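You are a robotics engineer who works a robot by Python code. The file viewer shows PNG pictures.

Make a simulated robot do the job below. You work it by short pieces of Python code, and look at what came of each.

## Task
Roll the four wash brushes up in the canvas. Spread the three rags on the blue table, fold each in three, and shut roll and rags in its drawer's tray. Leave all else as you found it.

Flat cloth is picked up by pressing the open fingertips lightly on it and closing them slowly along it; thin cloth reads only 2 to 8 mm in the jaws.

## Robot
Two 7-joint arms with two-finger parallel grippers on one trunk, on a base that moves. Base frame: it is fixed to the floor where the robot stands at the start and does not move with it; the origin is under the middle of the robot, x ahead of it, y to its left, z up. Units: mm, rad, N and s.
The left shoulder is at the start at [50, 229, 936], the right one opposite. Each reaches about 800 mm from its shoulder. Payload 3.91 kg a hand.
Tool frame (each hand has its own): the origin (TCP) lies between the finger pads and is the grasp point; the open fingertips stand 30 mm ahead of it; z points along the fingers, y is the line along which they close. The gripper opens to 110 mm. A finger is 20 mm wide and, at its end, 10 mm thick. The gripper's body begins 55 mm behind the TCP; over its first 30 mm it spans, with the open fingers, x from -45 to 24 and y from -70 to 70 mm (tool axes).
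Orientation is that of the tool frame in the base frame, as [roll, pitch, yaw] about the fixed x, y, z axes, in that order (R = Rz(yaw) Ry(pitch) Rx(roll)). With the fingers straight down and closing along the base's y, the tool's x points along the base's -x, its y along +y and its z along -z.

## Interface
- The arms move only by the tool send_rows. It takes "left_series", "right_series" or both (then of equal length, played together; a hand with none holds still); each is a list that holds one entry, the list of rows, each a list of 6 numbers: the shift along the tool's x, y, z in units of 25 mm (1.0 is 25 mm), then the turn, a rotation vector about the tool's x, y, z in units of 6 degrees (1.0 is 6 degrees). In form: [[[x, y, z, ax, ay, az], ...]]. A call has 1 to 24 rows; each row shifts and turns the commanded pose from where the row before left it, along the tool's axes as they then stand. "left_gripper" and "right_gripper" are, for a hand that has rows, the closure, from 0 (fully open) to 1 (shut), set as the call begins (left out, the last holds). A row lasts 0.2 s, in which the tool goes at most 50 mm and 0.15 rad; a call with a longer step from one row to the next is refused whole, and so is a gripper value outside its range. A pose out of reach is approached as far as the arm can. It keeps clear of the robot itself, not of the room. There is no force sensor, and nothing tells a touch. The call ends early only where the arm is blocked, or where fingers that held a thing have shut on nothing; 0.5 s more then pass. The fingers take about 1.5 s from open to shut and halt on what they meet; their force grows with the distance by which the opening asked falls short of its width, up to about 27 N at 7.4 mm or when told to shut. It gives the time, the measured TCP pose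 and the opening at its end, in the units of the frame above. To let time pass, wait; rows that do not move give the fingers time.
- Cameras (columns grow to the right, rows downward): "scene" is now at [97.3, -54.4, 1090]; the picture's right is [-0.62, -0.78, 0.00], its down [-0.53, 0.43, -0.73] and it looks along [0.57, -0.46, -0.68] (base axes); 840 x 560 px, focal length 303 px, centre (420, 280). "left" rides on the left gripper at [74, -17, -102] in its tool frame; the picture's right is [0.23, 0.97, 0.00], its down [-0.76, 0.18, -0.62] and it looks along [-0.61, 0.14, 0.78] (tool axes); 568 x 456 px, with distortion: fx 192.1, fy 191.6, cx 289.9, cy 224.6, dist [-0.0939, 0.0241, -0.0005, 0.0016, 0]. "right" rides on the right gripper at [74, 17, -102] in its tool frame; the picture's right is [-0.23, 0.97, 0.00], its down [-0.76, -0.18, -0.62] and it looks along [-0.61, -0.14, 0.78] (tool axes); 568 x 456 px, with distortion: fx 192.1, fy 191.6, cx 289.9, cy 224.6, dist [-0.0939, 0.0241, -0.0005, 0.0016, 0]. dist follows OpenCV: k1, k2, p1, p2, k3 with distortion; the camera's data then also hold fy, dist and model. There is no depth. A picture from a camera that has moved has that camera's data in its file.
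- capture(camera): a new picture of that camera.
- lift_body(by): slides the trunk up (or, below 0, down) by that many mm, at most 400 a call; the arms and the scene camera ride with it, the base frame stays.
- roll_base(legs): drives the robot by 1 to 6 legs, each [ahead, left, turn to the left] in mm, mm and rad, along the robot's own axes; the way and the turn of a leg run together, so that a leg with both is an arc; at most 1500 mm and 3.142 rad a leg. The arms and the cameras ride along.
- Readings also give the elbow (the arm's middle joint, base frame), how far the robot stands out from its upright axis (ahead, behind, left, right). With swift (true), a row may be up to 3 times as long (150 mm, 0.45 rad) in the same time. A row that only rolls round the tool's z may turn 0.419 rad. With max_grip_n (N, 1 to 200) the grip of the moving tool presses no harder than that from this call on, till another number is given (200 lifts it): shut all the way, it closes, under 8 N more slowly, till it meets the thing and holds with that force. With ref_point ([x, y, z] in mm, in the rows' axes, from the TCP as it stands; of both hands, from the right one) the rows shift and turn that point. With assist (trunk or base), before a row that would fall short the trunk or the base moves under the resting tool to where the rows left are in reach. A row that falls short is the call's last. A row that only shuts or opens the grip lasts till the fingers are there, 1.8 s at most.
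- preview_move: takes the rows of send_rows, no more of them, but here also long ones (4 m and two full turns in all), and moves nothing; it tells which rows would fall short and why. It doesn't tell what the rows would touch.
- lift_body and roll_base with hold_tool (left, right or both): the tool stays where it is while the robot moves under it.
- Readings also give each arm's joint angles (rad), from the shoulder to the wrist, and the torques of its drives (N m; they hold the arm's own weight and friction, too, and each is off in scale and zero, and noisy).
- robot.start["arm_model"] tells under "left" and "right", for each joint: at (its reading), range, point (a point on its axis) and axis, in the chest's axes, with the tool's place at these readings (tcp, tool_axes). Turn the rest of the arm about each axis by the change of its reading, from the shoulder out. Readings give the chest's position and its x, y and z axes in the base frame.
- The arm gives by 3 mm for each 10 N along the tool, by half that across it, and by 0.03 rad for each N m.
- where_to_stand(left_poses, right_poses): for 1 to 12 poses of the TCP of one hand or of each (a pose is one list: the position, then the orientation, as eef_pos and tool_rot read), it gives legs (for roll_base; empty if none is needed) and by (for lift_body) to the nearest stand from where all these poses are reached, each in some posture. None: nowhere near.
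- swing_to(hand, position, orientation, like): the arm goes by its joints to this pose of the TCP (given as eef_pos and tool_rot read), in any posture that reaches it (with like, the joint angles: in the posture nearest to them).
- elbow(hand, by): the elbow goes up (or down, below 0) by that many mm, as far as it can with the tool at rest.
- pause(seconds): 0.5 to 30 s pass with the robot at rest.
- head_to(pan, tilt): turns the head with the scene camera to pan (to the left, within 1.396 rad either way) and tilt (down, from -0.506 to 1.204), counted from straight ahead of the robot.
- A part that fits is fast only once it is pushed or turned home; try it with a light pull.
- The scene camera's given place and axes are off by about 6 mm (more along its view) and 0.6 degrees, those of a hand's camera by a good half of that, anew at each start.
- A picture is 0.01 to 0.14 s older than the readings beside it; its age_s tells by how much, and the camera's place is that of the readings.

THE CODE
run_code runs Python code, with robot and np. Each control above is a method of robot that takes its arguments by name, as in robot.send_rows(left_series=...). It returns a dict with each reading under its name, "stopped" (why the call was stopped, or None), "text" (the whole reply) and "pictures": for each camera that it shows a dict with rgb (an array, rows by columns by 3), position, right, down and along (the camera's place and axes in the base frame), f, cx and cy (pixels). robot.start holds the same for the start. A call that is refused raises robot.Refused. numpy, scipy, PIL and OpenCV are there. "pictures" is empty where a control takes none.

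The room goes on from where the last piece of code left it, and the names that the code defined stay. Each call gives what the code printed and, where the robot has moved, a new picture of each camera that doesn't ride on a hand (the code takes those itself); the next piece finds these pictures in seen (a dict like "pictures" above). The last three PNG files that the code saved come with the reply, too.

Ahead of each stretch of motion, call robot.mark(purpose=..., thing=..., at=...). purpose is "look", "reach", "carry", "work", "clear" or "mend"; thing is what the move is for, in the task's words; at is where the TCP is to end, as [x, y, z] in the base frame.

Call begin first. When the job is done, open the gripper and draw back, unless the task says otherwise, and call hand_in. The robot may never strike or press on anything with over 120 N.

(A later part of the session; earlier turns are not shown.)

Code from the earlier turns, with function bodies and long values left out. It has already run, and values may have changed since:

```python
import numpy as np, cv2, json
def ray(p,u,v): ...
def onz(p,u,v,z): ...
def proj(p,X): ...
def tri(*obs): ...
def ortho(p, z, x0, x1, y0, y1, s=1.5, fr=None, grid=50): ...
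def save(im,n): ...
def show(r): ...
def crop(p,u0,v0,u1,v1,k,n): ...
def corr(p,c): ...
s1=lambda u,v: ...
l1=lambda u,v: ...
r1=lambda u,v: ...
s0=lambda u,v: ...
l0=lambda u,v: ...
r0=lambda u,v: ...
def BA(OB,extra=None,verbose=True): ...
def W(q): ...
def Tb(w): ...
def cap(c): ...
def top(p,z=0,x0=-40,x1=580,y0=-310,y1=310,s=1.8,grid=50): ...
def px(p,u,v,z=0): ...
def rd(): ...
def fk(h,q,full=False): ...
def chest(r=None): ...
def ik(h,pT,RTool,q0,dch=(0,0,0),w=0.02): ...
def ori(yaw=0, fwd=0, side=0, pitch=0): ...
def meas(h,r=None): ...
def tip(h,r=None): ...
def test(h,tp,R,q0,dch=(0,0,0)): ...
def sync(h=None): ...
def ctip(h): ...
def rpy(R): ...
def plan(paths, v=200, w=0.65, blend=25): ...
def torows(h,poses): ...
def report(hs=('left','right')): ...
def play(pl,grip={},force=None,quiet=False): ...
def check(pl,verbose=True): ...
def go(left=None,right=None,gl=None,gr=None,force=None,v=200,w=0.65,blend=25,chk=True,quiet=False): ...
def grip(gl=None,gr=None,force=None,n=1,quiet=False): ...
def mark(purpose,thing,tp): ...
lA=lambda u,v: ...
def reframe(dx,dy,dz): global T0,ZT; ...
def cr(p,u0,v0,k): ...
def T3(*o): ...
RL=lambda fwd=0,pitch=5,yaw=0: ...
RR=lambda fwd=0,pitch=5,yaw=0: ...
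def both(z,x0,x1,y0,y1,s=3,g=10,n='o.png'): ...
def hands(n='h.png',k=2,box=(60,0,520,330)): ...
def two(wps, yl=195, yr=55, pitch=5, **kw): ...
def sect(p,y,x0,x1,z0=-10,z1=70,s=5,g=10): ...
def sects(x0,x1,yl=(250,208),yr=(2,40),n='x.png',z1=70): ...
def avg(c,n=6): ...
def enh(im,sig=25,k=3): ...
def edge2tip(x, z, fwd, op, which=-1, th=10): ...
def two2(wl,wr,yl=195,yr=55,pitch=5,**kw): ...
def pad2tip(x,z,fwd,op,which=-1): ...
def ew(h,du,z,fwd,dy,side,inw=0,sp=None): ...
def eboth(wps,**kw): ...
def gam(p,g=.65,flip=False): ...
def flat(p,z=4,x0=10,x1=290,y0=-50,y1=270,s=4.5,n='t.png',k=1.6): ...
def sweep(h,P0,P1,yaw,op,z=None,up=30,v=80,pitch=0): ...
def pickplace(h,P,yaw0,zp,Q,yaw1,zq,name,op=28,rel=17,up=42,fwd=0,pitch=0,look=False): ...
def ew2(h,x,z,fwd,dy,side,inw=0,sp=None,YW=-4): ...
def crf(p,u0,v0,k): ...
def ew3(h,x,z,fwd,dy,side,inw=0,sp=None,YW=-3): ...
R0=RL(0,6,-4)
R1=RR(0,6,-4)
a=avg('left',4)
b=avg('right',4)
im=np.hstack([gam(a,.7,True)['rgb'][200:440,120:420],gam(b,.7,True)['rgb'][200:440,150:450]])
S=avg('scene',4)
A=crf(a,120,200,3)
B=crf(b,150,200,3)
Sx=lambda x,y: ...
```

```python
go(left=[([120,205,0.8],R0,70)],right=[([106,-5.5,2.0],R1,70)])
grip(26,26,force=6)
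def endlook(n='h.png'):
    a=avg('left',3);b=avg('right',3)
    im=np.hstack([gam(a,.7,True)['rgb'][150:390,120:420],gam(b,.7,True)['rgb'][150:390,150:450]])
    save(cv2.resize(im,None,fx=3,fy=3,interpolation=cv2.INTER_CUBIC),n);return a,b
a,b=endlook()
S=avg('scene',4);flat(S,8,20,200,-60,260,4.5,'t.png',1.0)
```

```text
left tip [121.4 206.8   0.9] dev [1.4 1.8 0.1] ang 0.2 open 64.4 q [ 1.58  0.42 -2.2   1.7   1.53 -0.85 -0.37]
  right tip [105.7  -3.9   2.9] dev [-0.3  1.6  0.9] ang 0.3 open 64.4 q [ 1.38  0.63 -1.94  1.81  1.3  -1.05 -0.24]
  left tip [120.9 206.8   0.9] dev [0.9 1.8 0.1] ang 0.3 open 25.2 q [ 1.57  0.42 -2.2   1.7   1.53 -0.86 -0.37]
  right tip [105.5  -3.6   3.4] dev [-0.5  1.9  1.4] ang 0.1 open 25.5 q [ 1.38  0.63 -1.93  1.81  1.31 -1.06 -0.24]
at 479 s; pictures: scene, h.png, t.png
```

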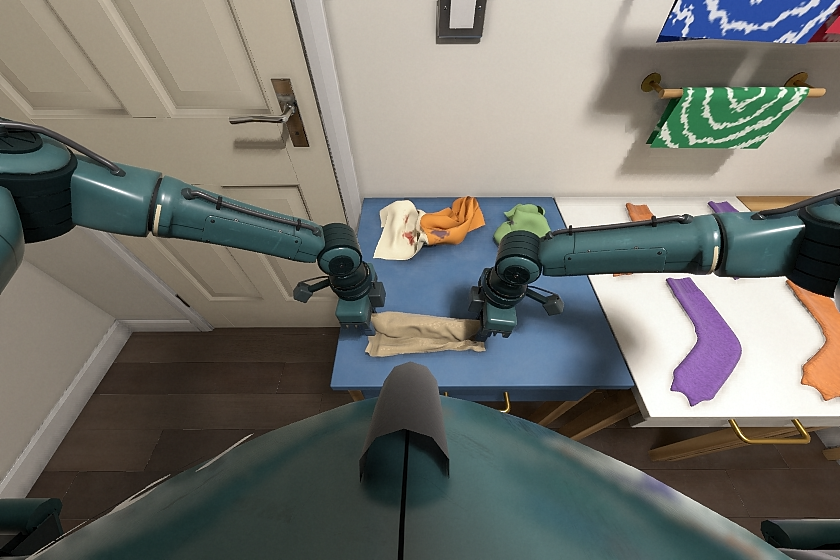

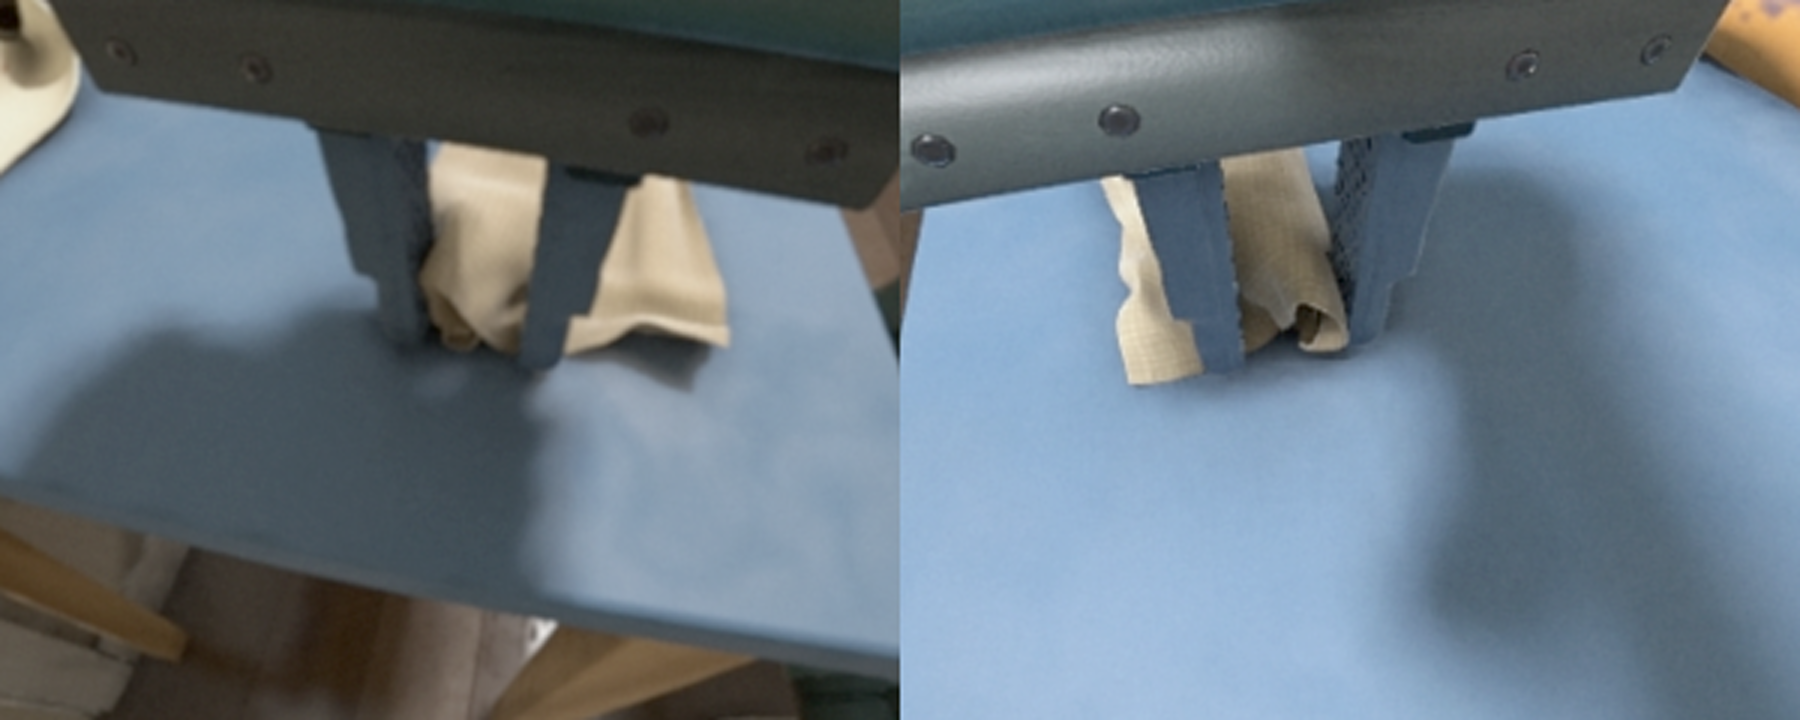

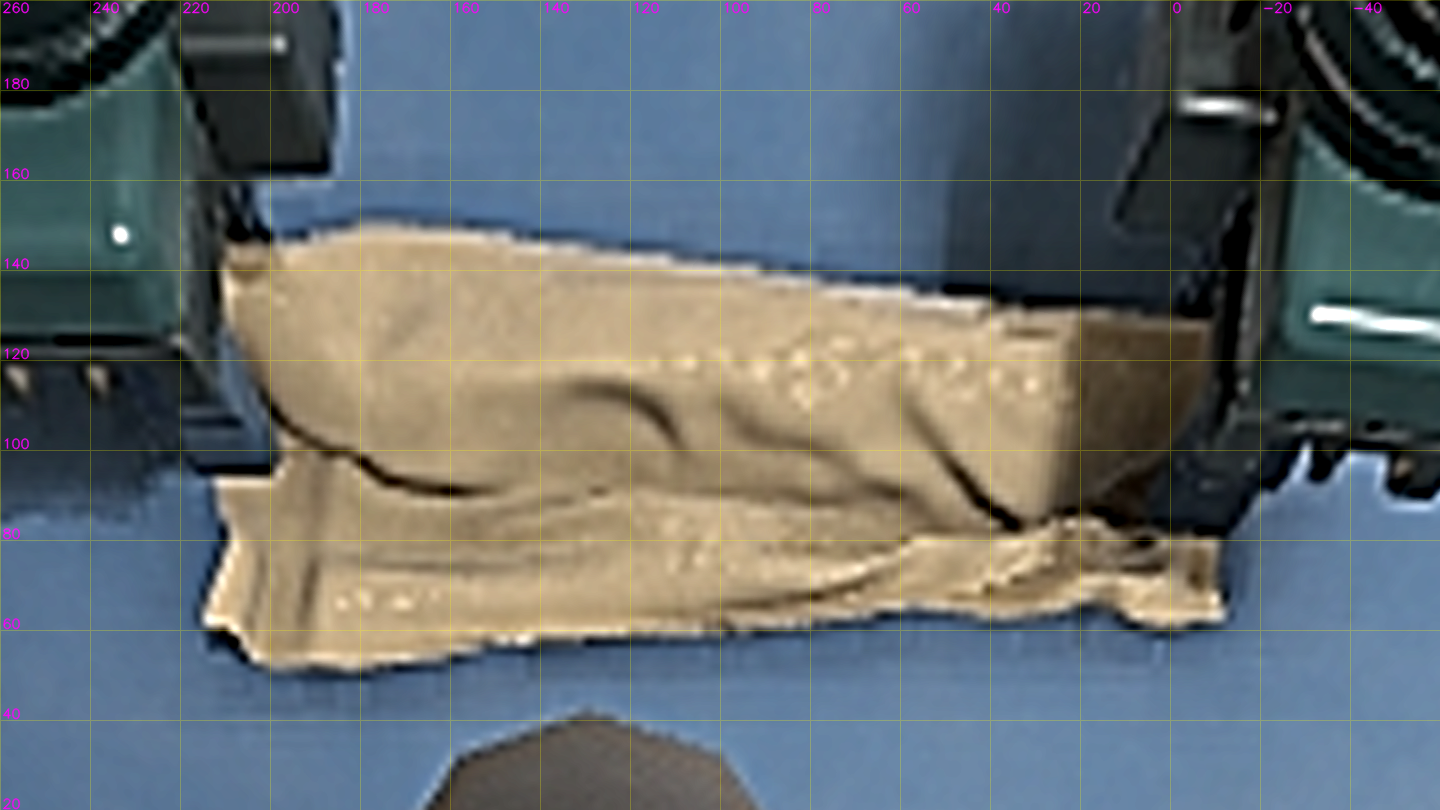

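```python
grip(0,0,force=7)
a,b=endlook('h0.png')
grip(0,0,force=18)
mark('work','canvas roll',[120,205,22])
go(left=[([120,205,22],R0,50)],right=[([106,-5.5,22],R1,50)])
a,b=endlook()
S=avg('scene',4);flat(S,25,20,200,-60,260,4.5,'t.png',1.0)
```

```text
left tip [120.8 206.1   1. ] dev [0.8 1.1 0.2] ang 0.2 open 4.4 q [ 1.57  0.42 -2.2   1.7   1.52 -0.86 -0.37]
  right tip [105.5  -3.5   3.4] dev [-0.5  2.   1.4] ang 0.1 open 2.6 q [ 1.38  0.63 -1.93  1.81  1.31 -1.06 -0.24]
  left tip [120.5 206.    1. ] dev [0.5 1.  0.2] ang 0.2 open 2.6 q [ 1.57  0.43 -2.2   1.7   1.52 -0.86 -0.37]
  right tip [106.1  -3.5   3.5] dev [0.1 2.  1.5] ang 0.1 open 2.2 q [ 1.38  0.63 -1.93  1.81  1.31 -1.05 -0.24]
  left tip [120.5 206.7  21.4] dev [ 0.5  1.7 -0.6] ang 0.2 open 2.6 q [ 1.63  0.44 -2.2   1.74  1.56 -0.87 -0.37]
  right tip [105.6  -4.1  23.1] dev [-0.4  1.4  1.1] ang 0.1 open 2.2 q [ 1.43  0.64 -1.93  1.85  1.34 -1.08 -0.23]
at 484 s; pictures: scene, h0.png, h.png, t.png
```

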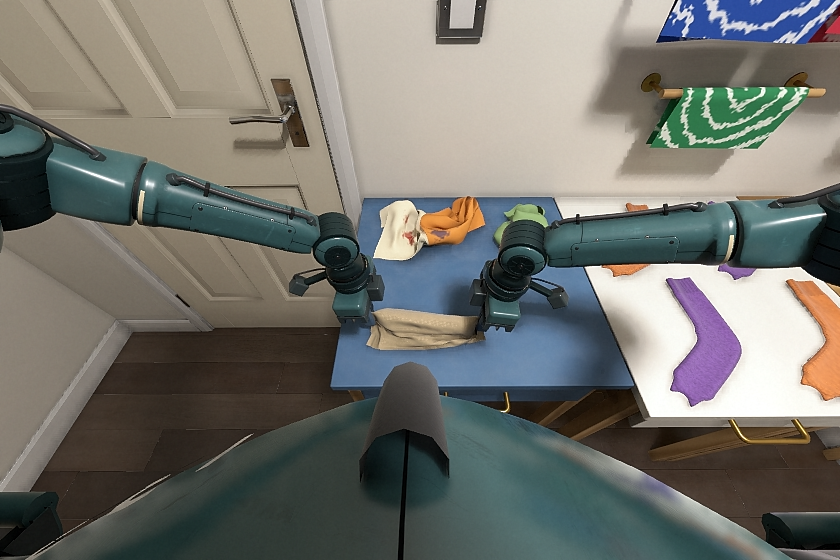

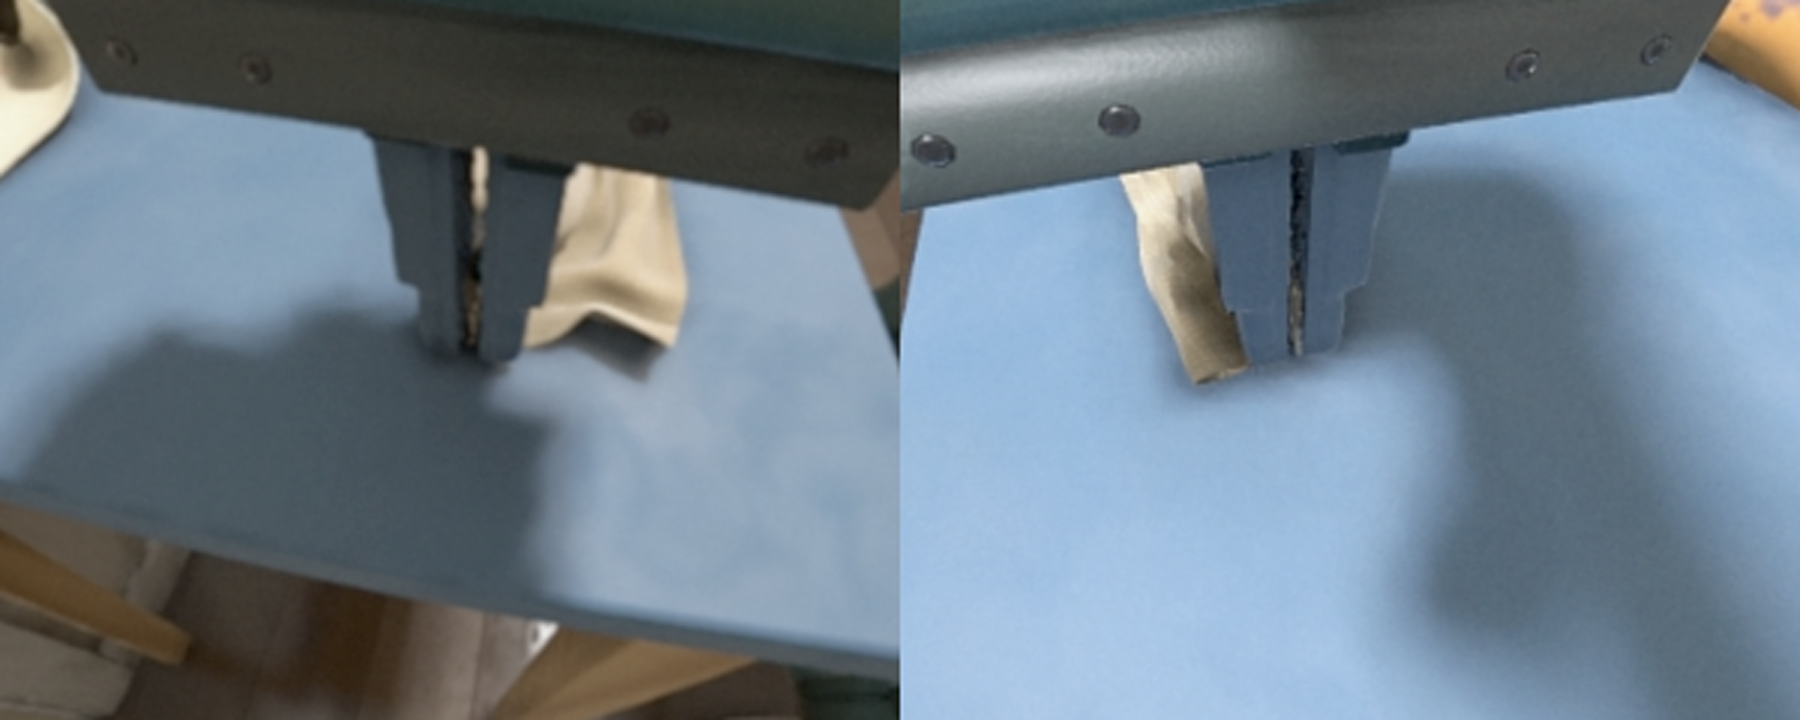

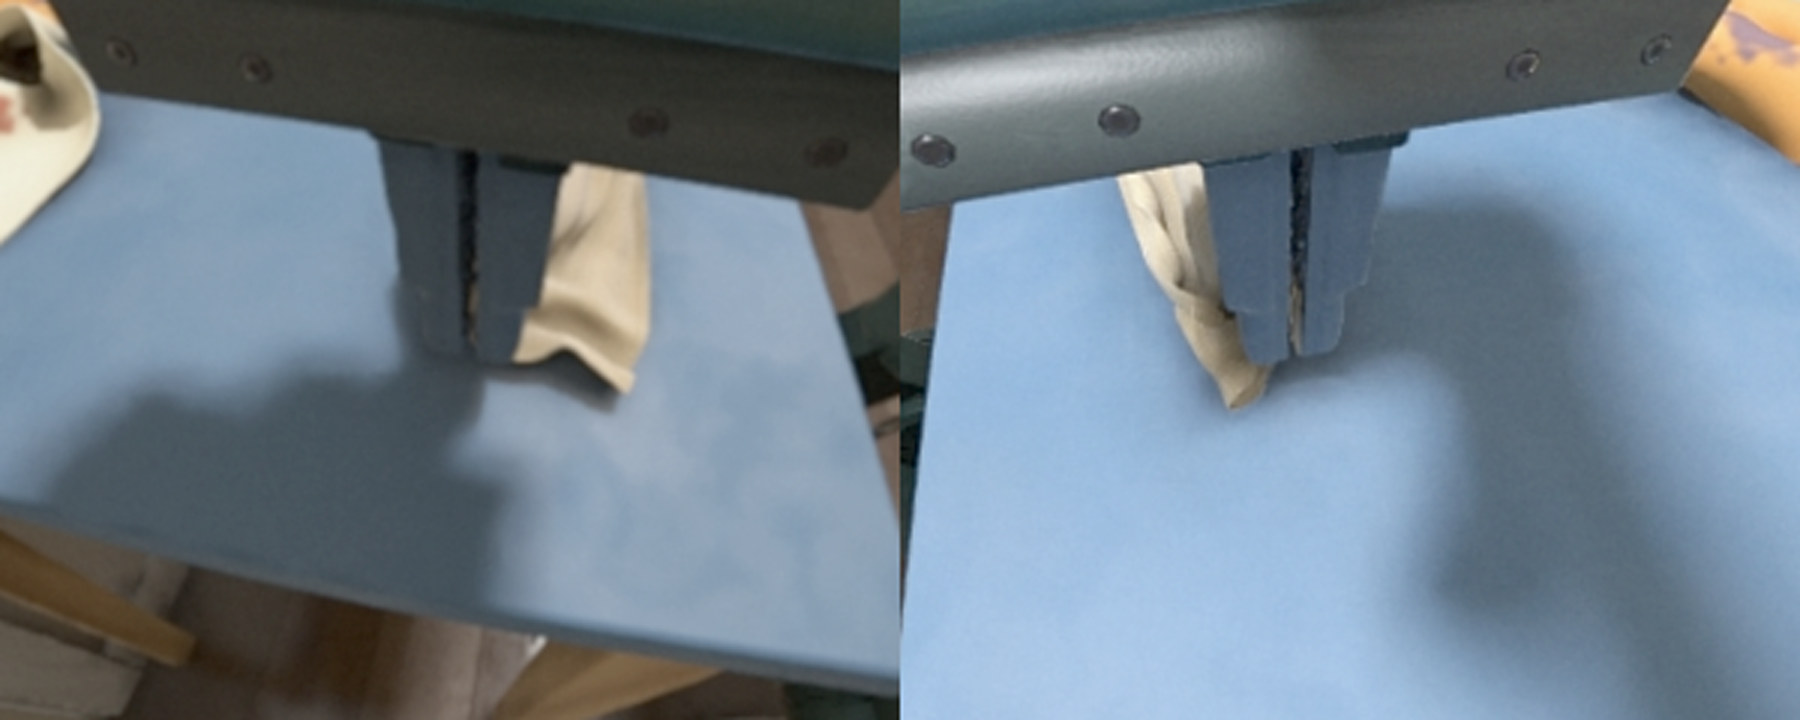

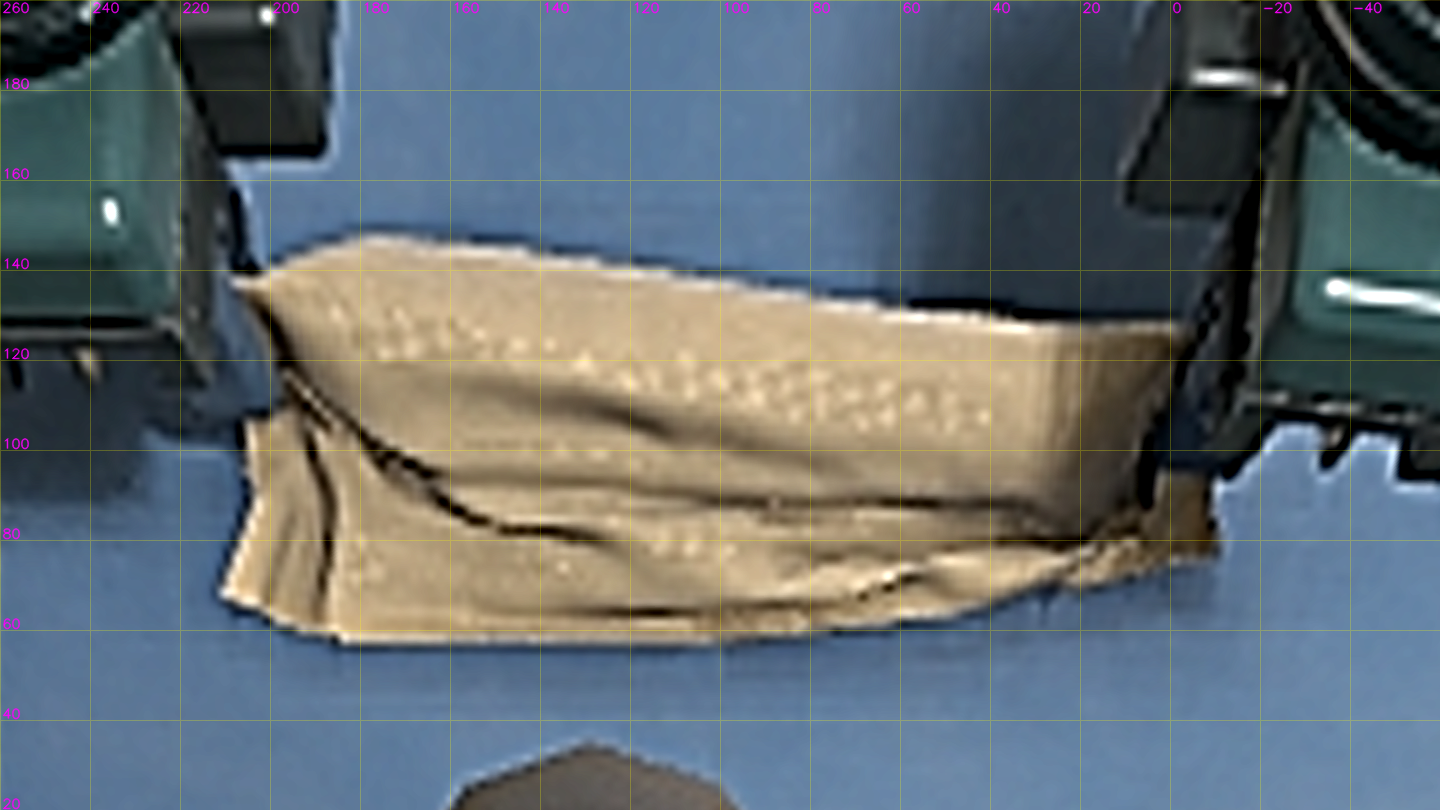

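```python
mark('work','canvas roll',[118,243,52])
go(left=[([120,215,45],RL(10,6,-3)),([118,243,52],RL(44,6,0))],right=[([109,4.3,45],RR(10,6,-3)),([118,32,52],RR(44,6,0))],v=70,w=0.5)
a,b=endlook()
S=avg('scene',4);flat(S,40,20,200,-30,290,4.5,'t.png',1.0)
```

```text
left tip [119.  244.4  51. ] dev [ 1.   1.4 -1. ] ang 0.1 open 2.6 q [ 1.39  0.7  -2.19  2.23  0.13 -1.25  0.44]
  right tip [117.7  33.8  53.2] dev [-0.3  1.8  1.2] ang 0.3 open 2.2 q [ 1.3   0.56 -2.06  2.18  0.19 -1.37  0.4 ]
at 489 s; pictures: scene, h.png, t.png
```

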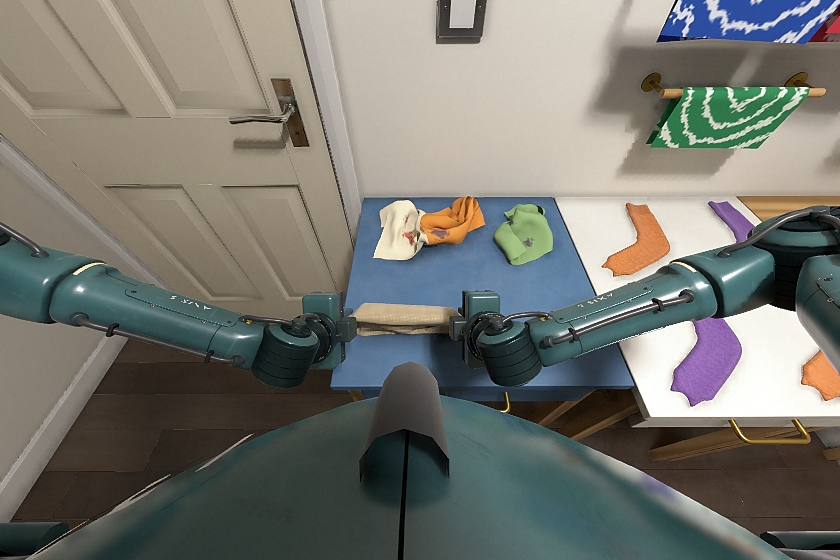

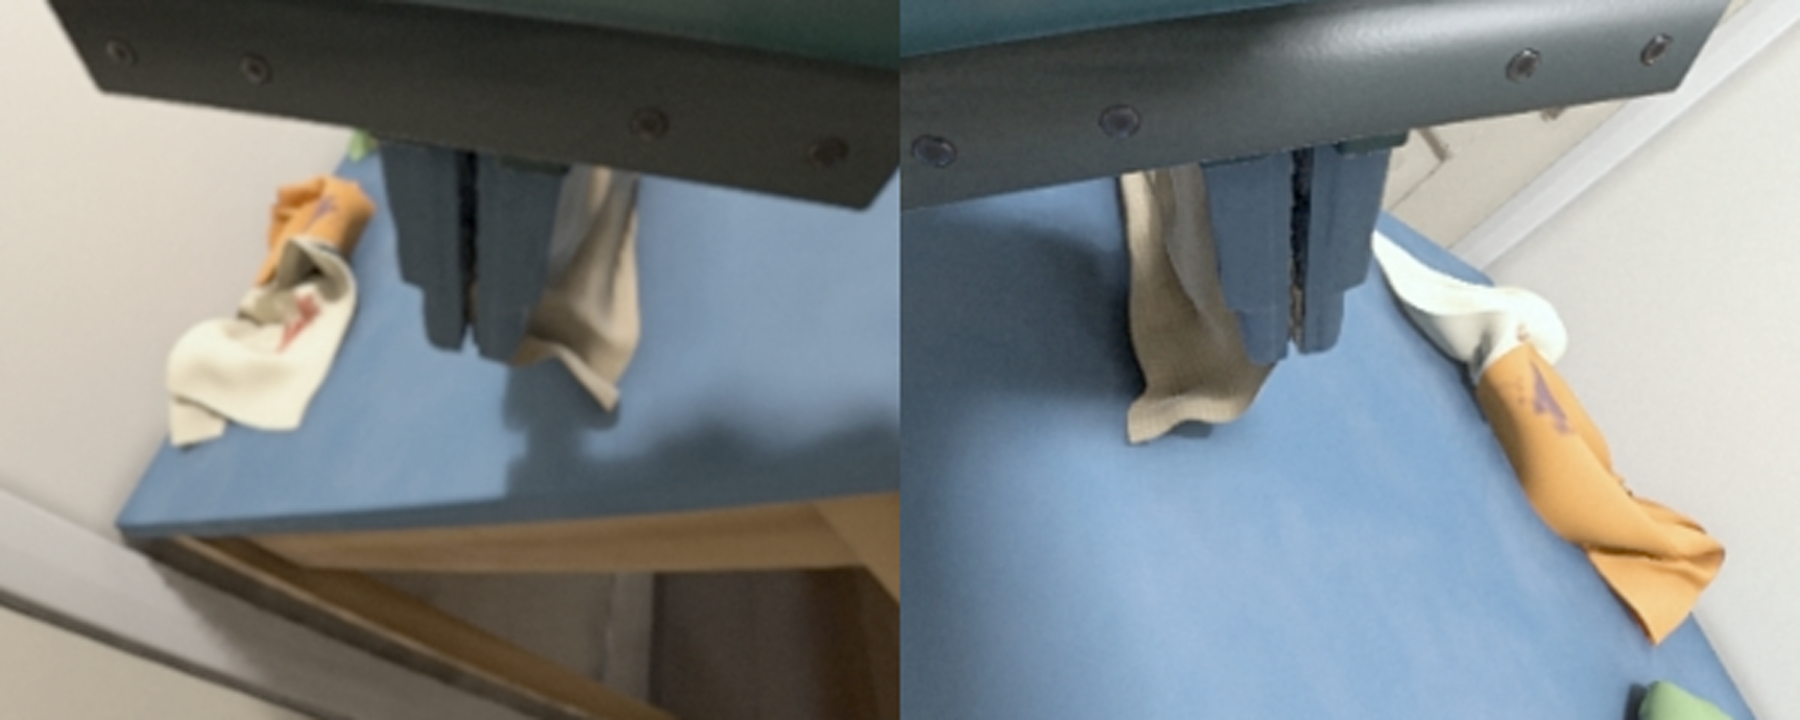

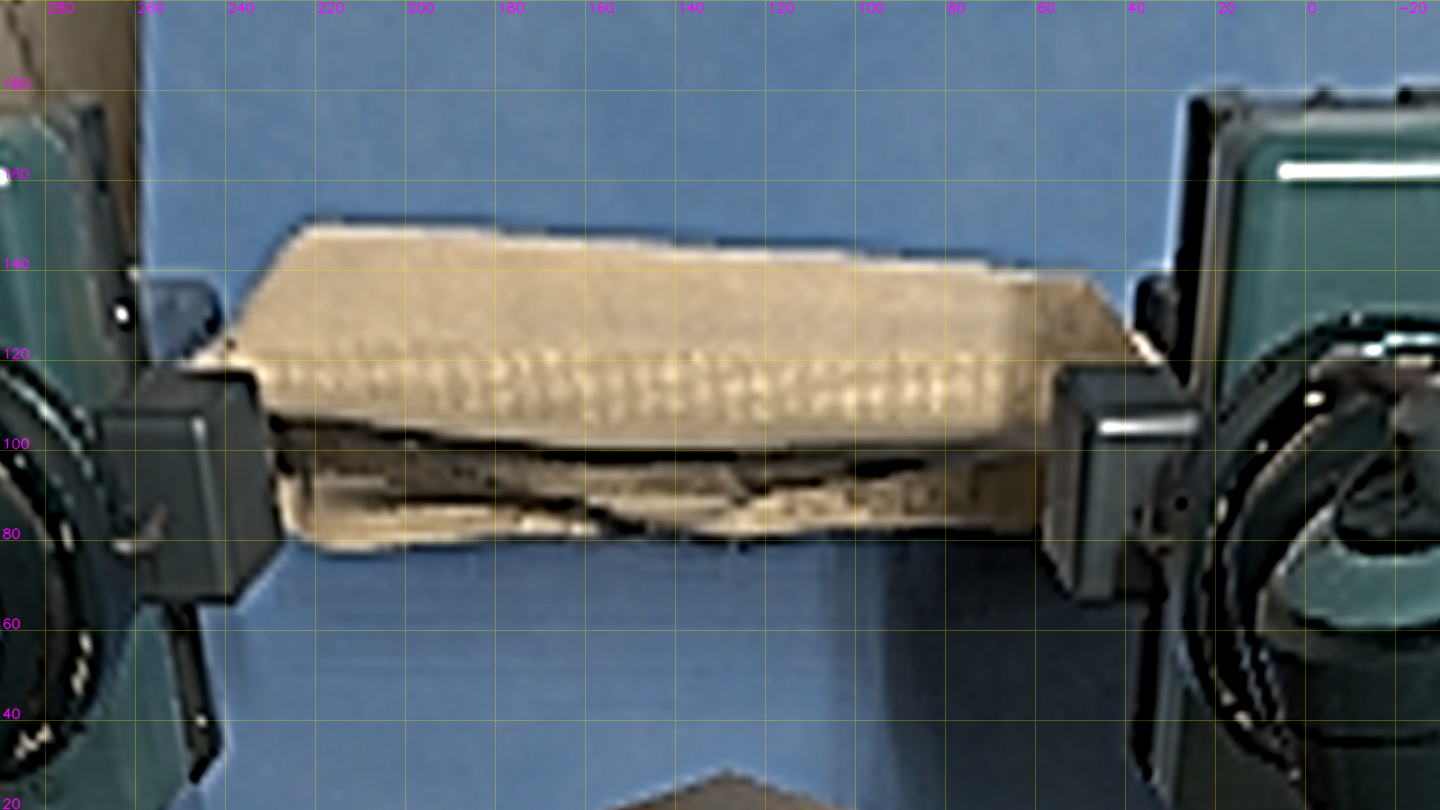

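```python
A=crf(a,120,150,3);B=crf(b,150,150,3)
for u,v in [(615,405),(638,330),(635,200),(520,360)]: print('L',[px(*A(u,v),z).round(0) for z in (2,10,20,40)])
for u,v in [(1130,440),(1145,390),(1130,300),(1122,190),(1240,415)]: print('R',[px(*B(u-900,v),z).round(0) for z in (2,10,20,40)])
crop(gam(S,.8),330,285,490,350,10,'s.png')
```

```text
L [array([106., 246.,   2.]), array([100., 251.,  10.]), array([ 93., 258.,  20.]), array([ 80., 273.,  40.])]
L [array([ 99., 220.,   2.]), array([ 94., 227.,  10.]), array([ 88., 236.,  20.]), array([ 75., 254.,  40.])]
L [array([103., 153.,   2.]), array([ 97., 164.,  10.]), array([ 91., 178.,  20.]), array([ 77., 207.,  40.])]
L [array([149., 217.,   2.]), array([141., 224.,  10.]), array([131., 234.,  20.]), array([110., 252.,  40.])]
R [array([104.,  25.,   2.]), array([99., 20., 10.]), array([92., 14., 20.]), array([79.,  1., 40.])]
R [array([110.,  43.,   2.]), array([105.,  37.,  10.]), array([98., 29., 20.]), array([83., 14., 40.])]
R [array([107.,  78.,   2.]), array([102.,  70.,  10.]), array([95., 59., 20.]), array([81., 39., 40.])]
R [array([106., 137.,   2.]), array([101., 125.,  10.]), array([ 94., 111.,  20.]), array([80., 81., 40.])]
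R [array([149.,  42.,   2.]), array([140.,  36.,  10.]), array([130.,  28.,  20.]), array([110.,  13.,  40.])]
at 489 s; pictures: s.png
```

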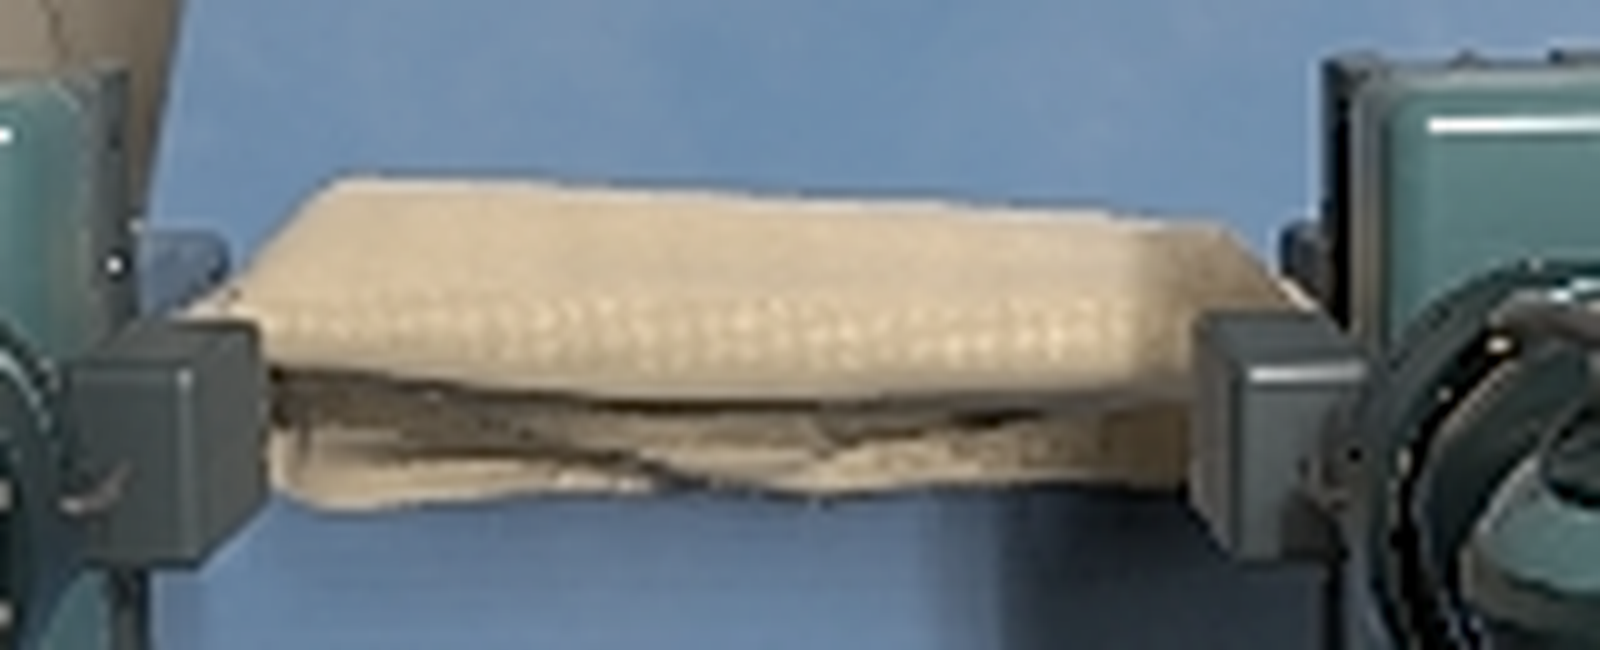

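```python
mark('work','canvas roll',[52,243,6])
wl=[([94,243,43],RL(44,6,0)),([68,243,24],RL(28,6,0)),([52,243,6],RL(2,6,0))]
wr=[([94,32,42],RR(44,6,0)),([68,32,23],RR(28,6,0)),([52,32,6],RR(2,6,0))]
go(left=wl,right=wr,v=60,w=0.45)
a,b=endlook()
S=avg('scene',4);flat(S,15,0,180,-30,290,4.5,'t.png',1.0)
```

```text
left tip [ 53.1 244.5   5. ] dev [ 1.1  1.5 -1. ] ang 0.4 open 2.6 q [ 1.52  0.65 -2.16  2.03  1.18 -0.94 -0.06]
  right tip [52.3 33.1  7.2] dev [0.3 1.1 1.2] ang 0.3 open 2.2 q [ 1.36  0.57 -1.96  1.99  1.15 -1.09 -0.04]
at 492 s; pictures: scene, h.png, t.png
```

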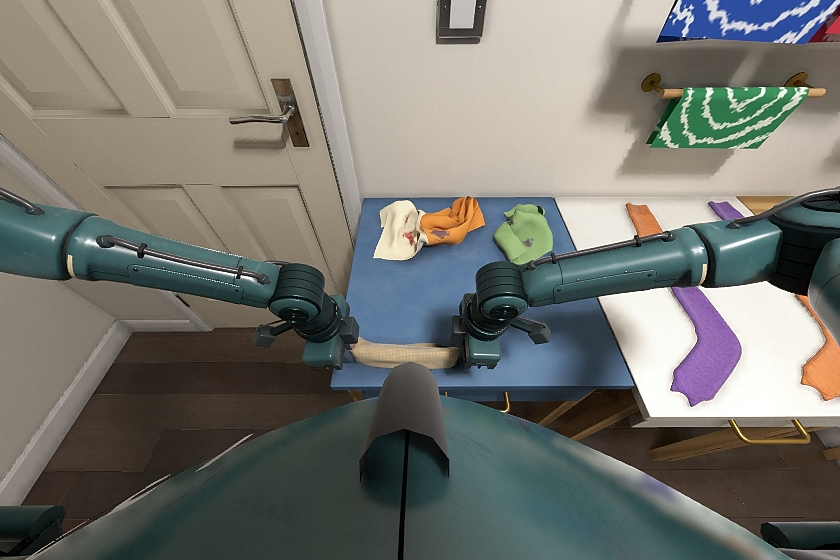

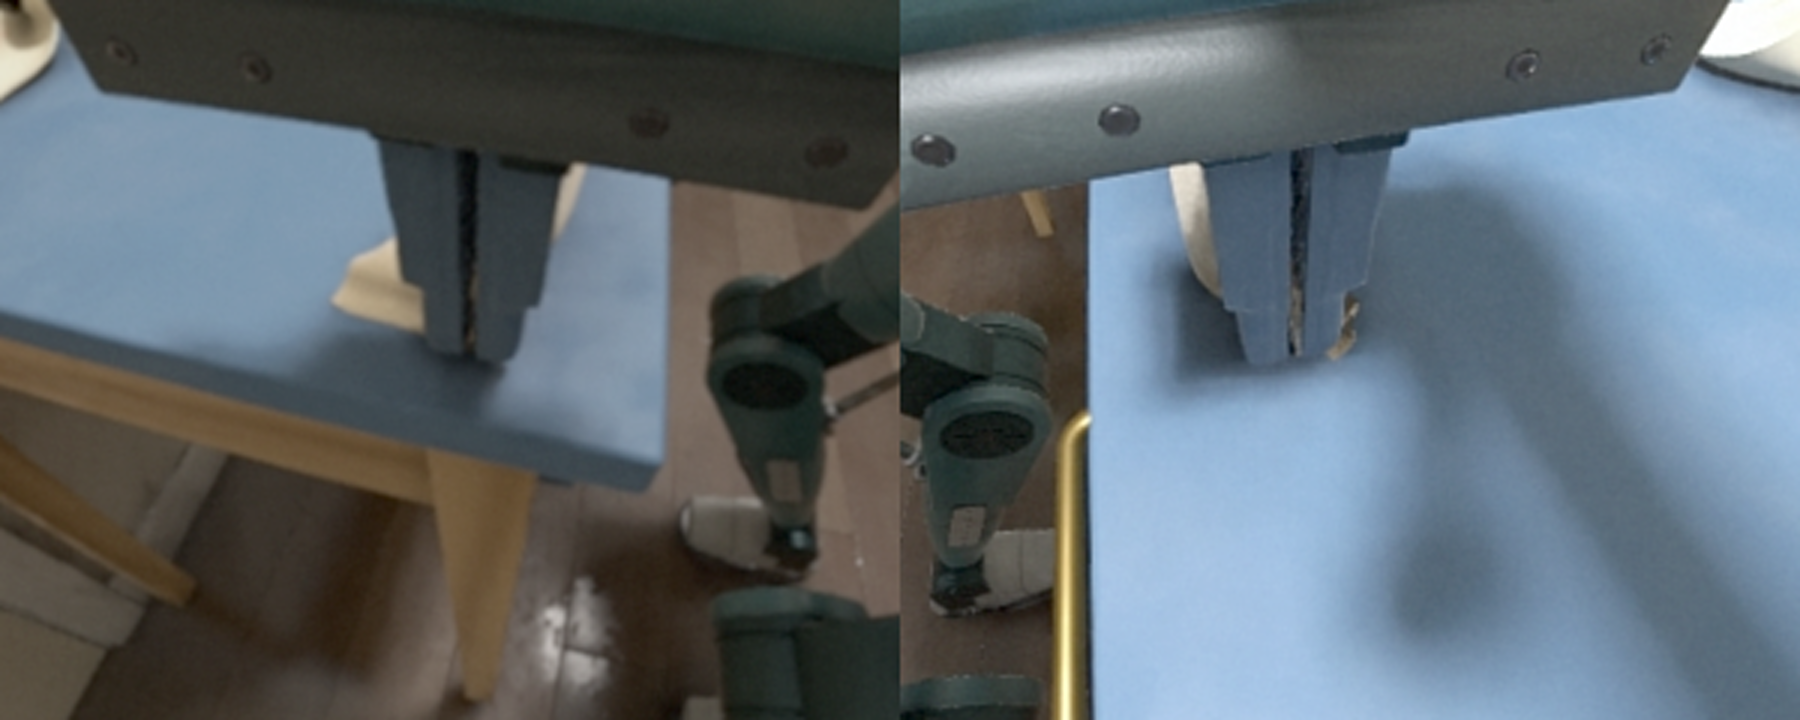

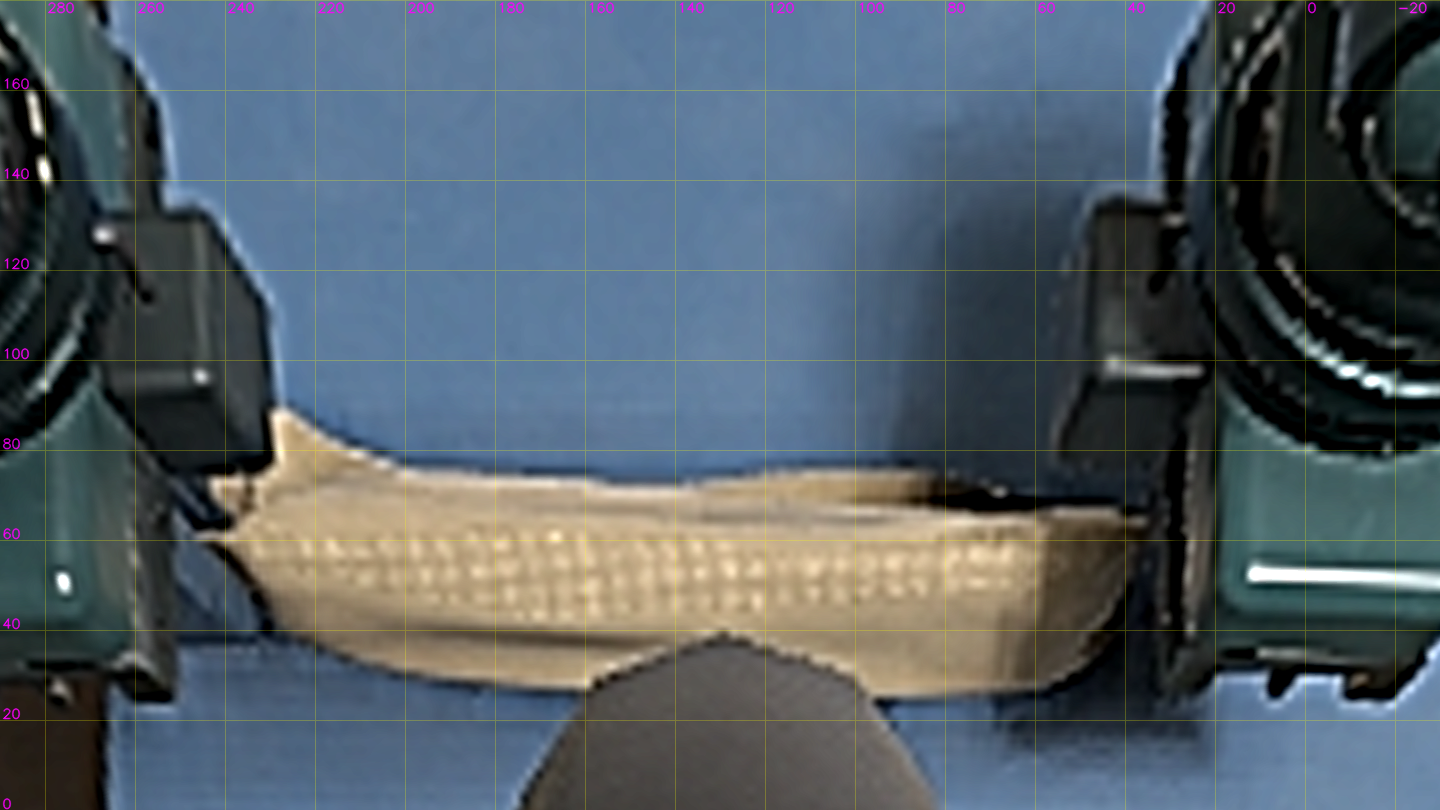

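```python
mark('clear','canvas roll',[70,262,70])
grip(22,22,quiet=True)
go(left=[([52,256,14],RL(2,6,0),70),([75,262,75],RL(8,6,20))],right=[([52,18,14],RR(2,6,0),70),([75,5,75],RR(8,6,-20))])
a,b=hands('h.png',2)
S=avg('scene',6);flat(S,15,0,180,-30,290,4.5,'t.png',1.0)
crop(gam(S,.9),360,185,570,280,8,'s.png')
```

```text
left tip [ 76.4 263.3  74.2] dev [ 1.4  1.3 -0.8] ang 0.2 open 21.5 q [ 1.64  0.79 -2.09  2.18  1.14 -1.05  0.28]
  right tip [75.8  6.6 77.1] dev [0.8 1.6 2.1] ang 0.2 open 22.2 q [ 1.46  0.71 -1.86  2.15  1.11 -1.21  0.32]
at 495 s; pictures: scene, h.png, t.png, s.png
```

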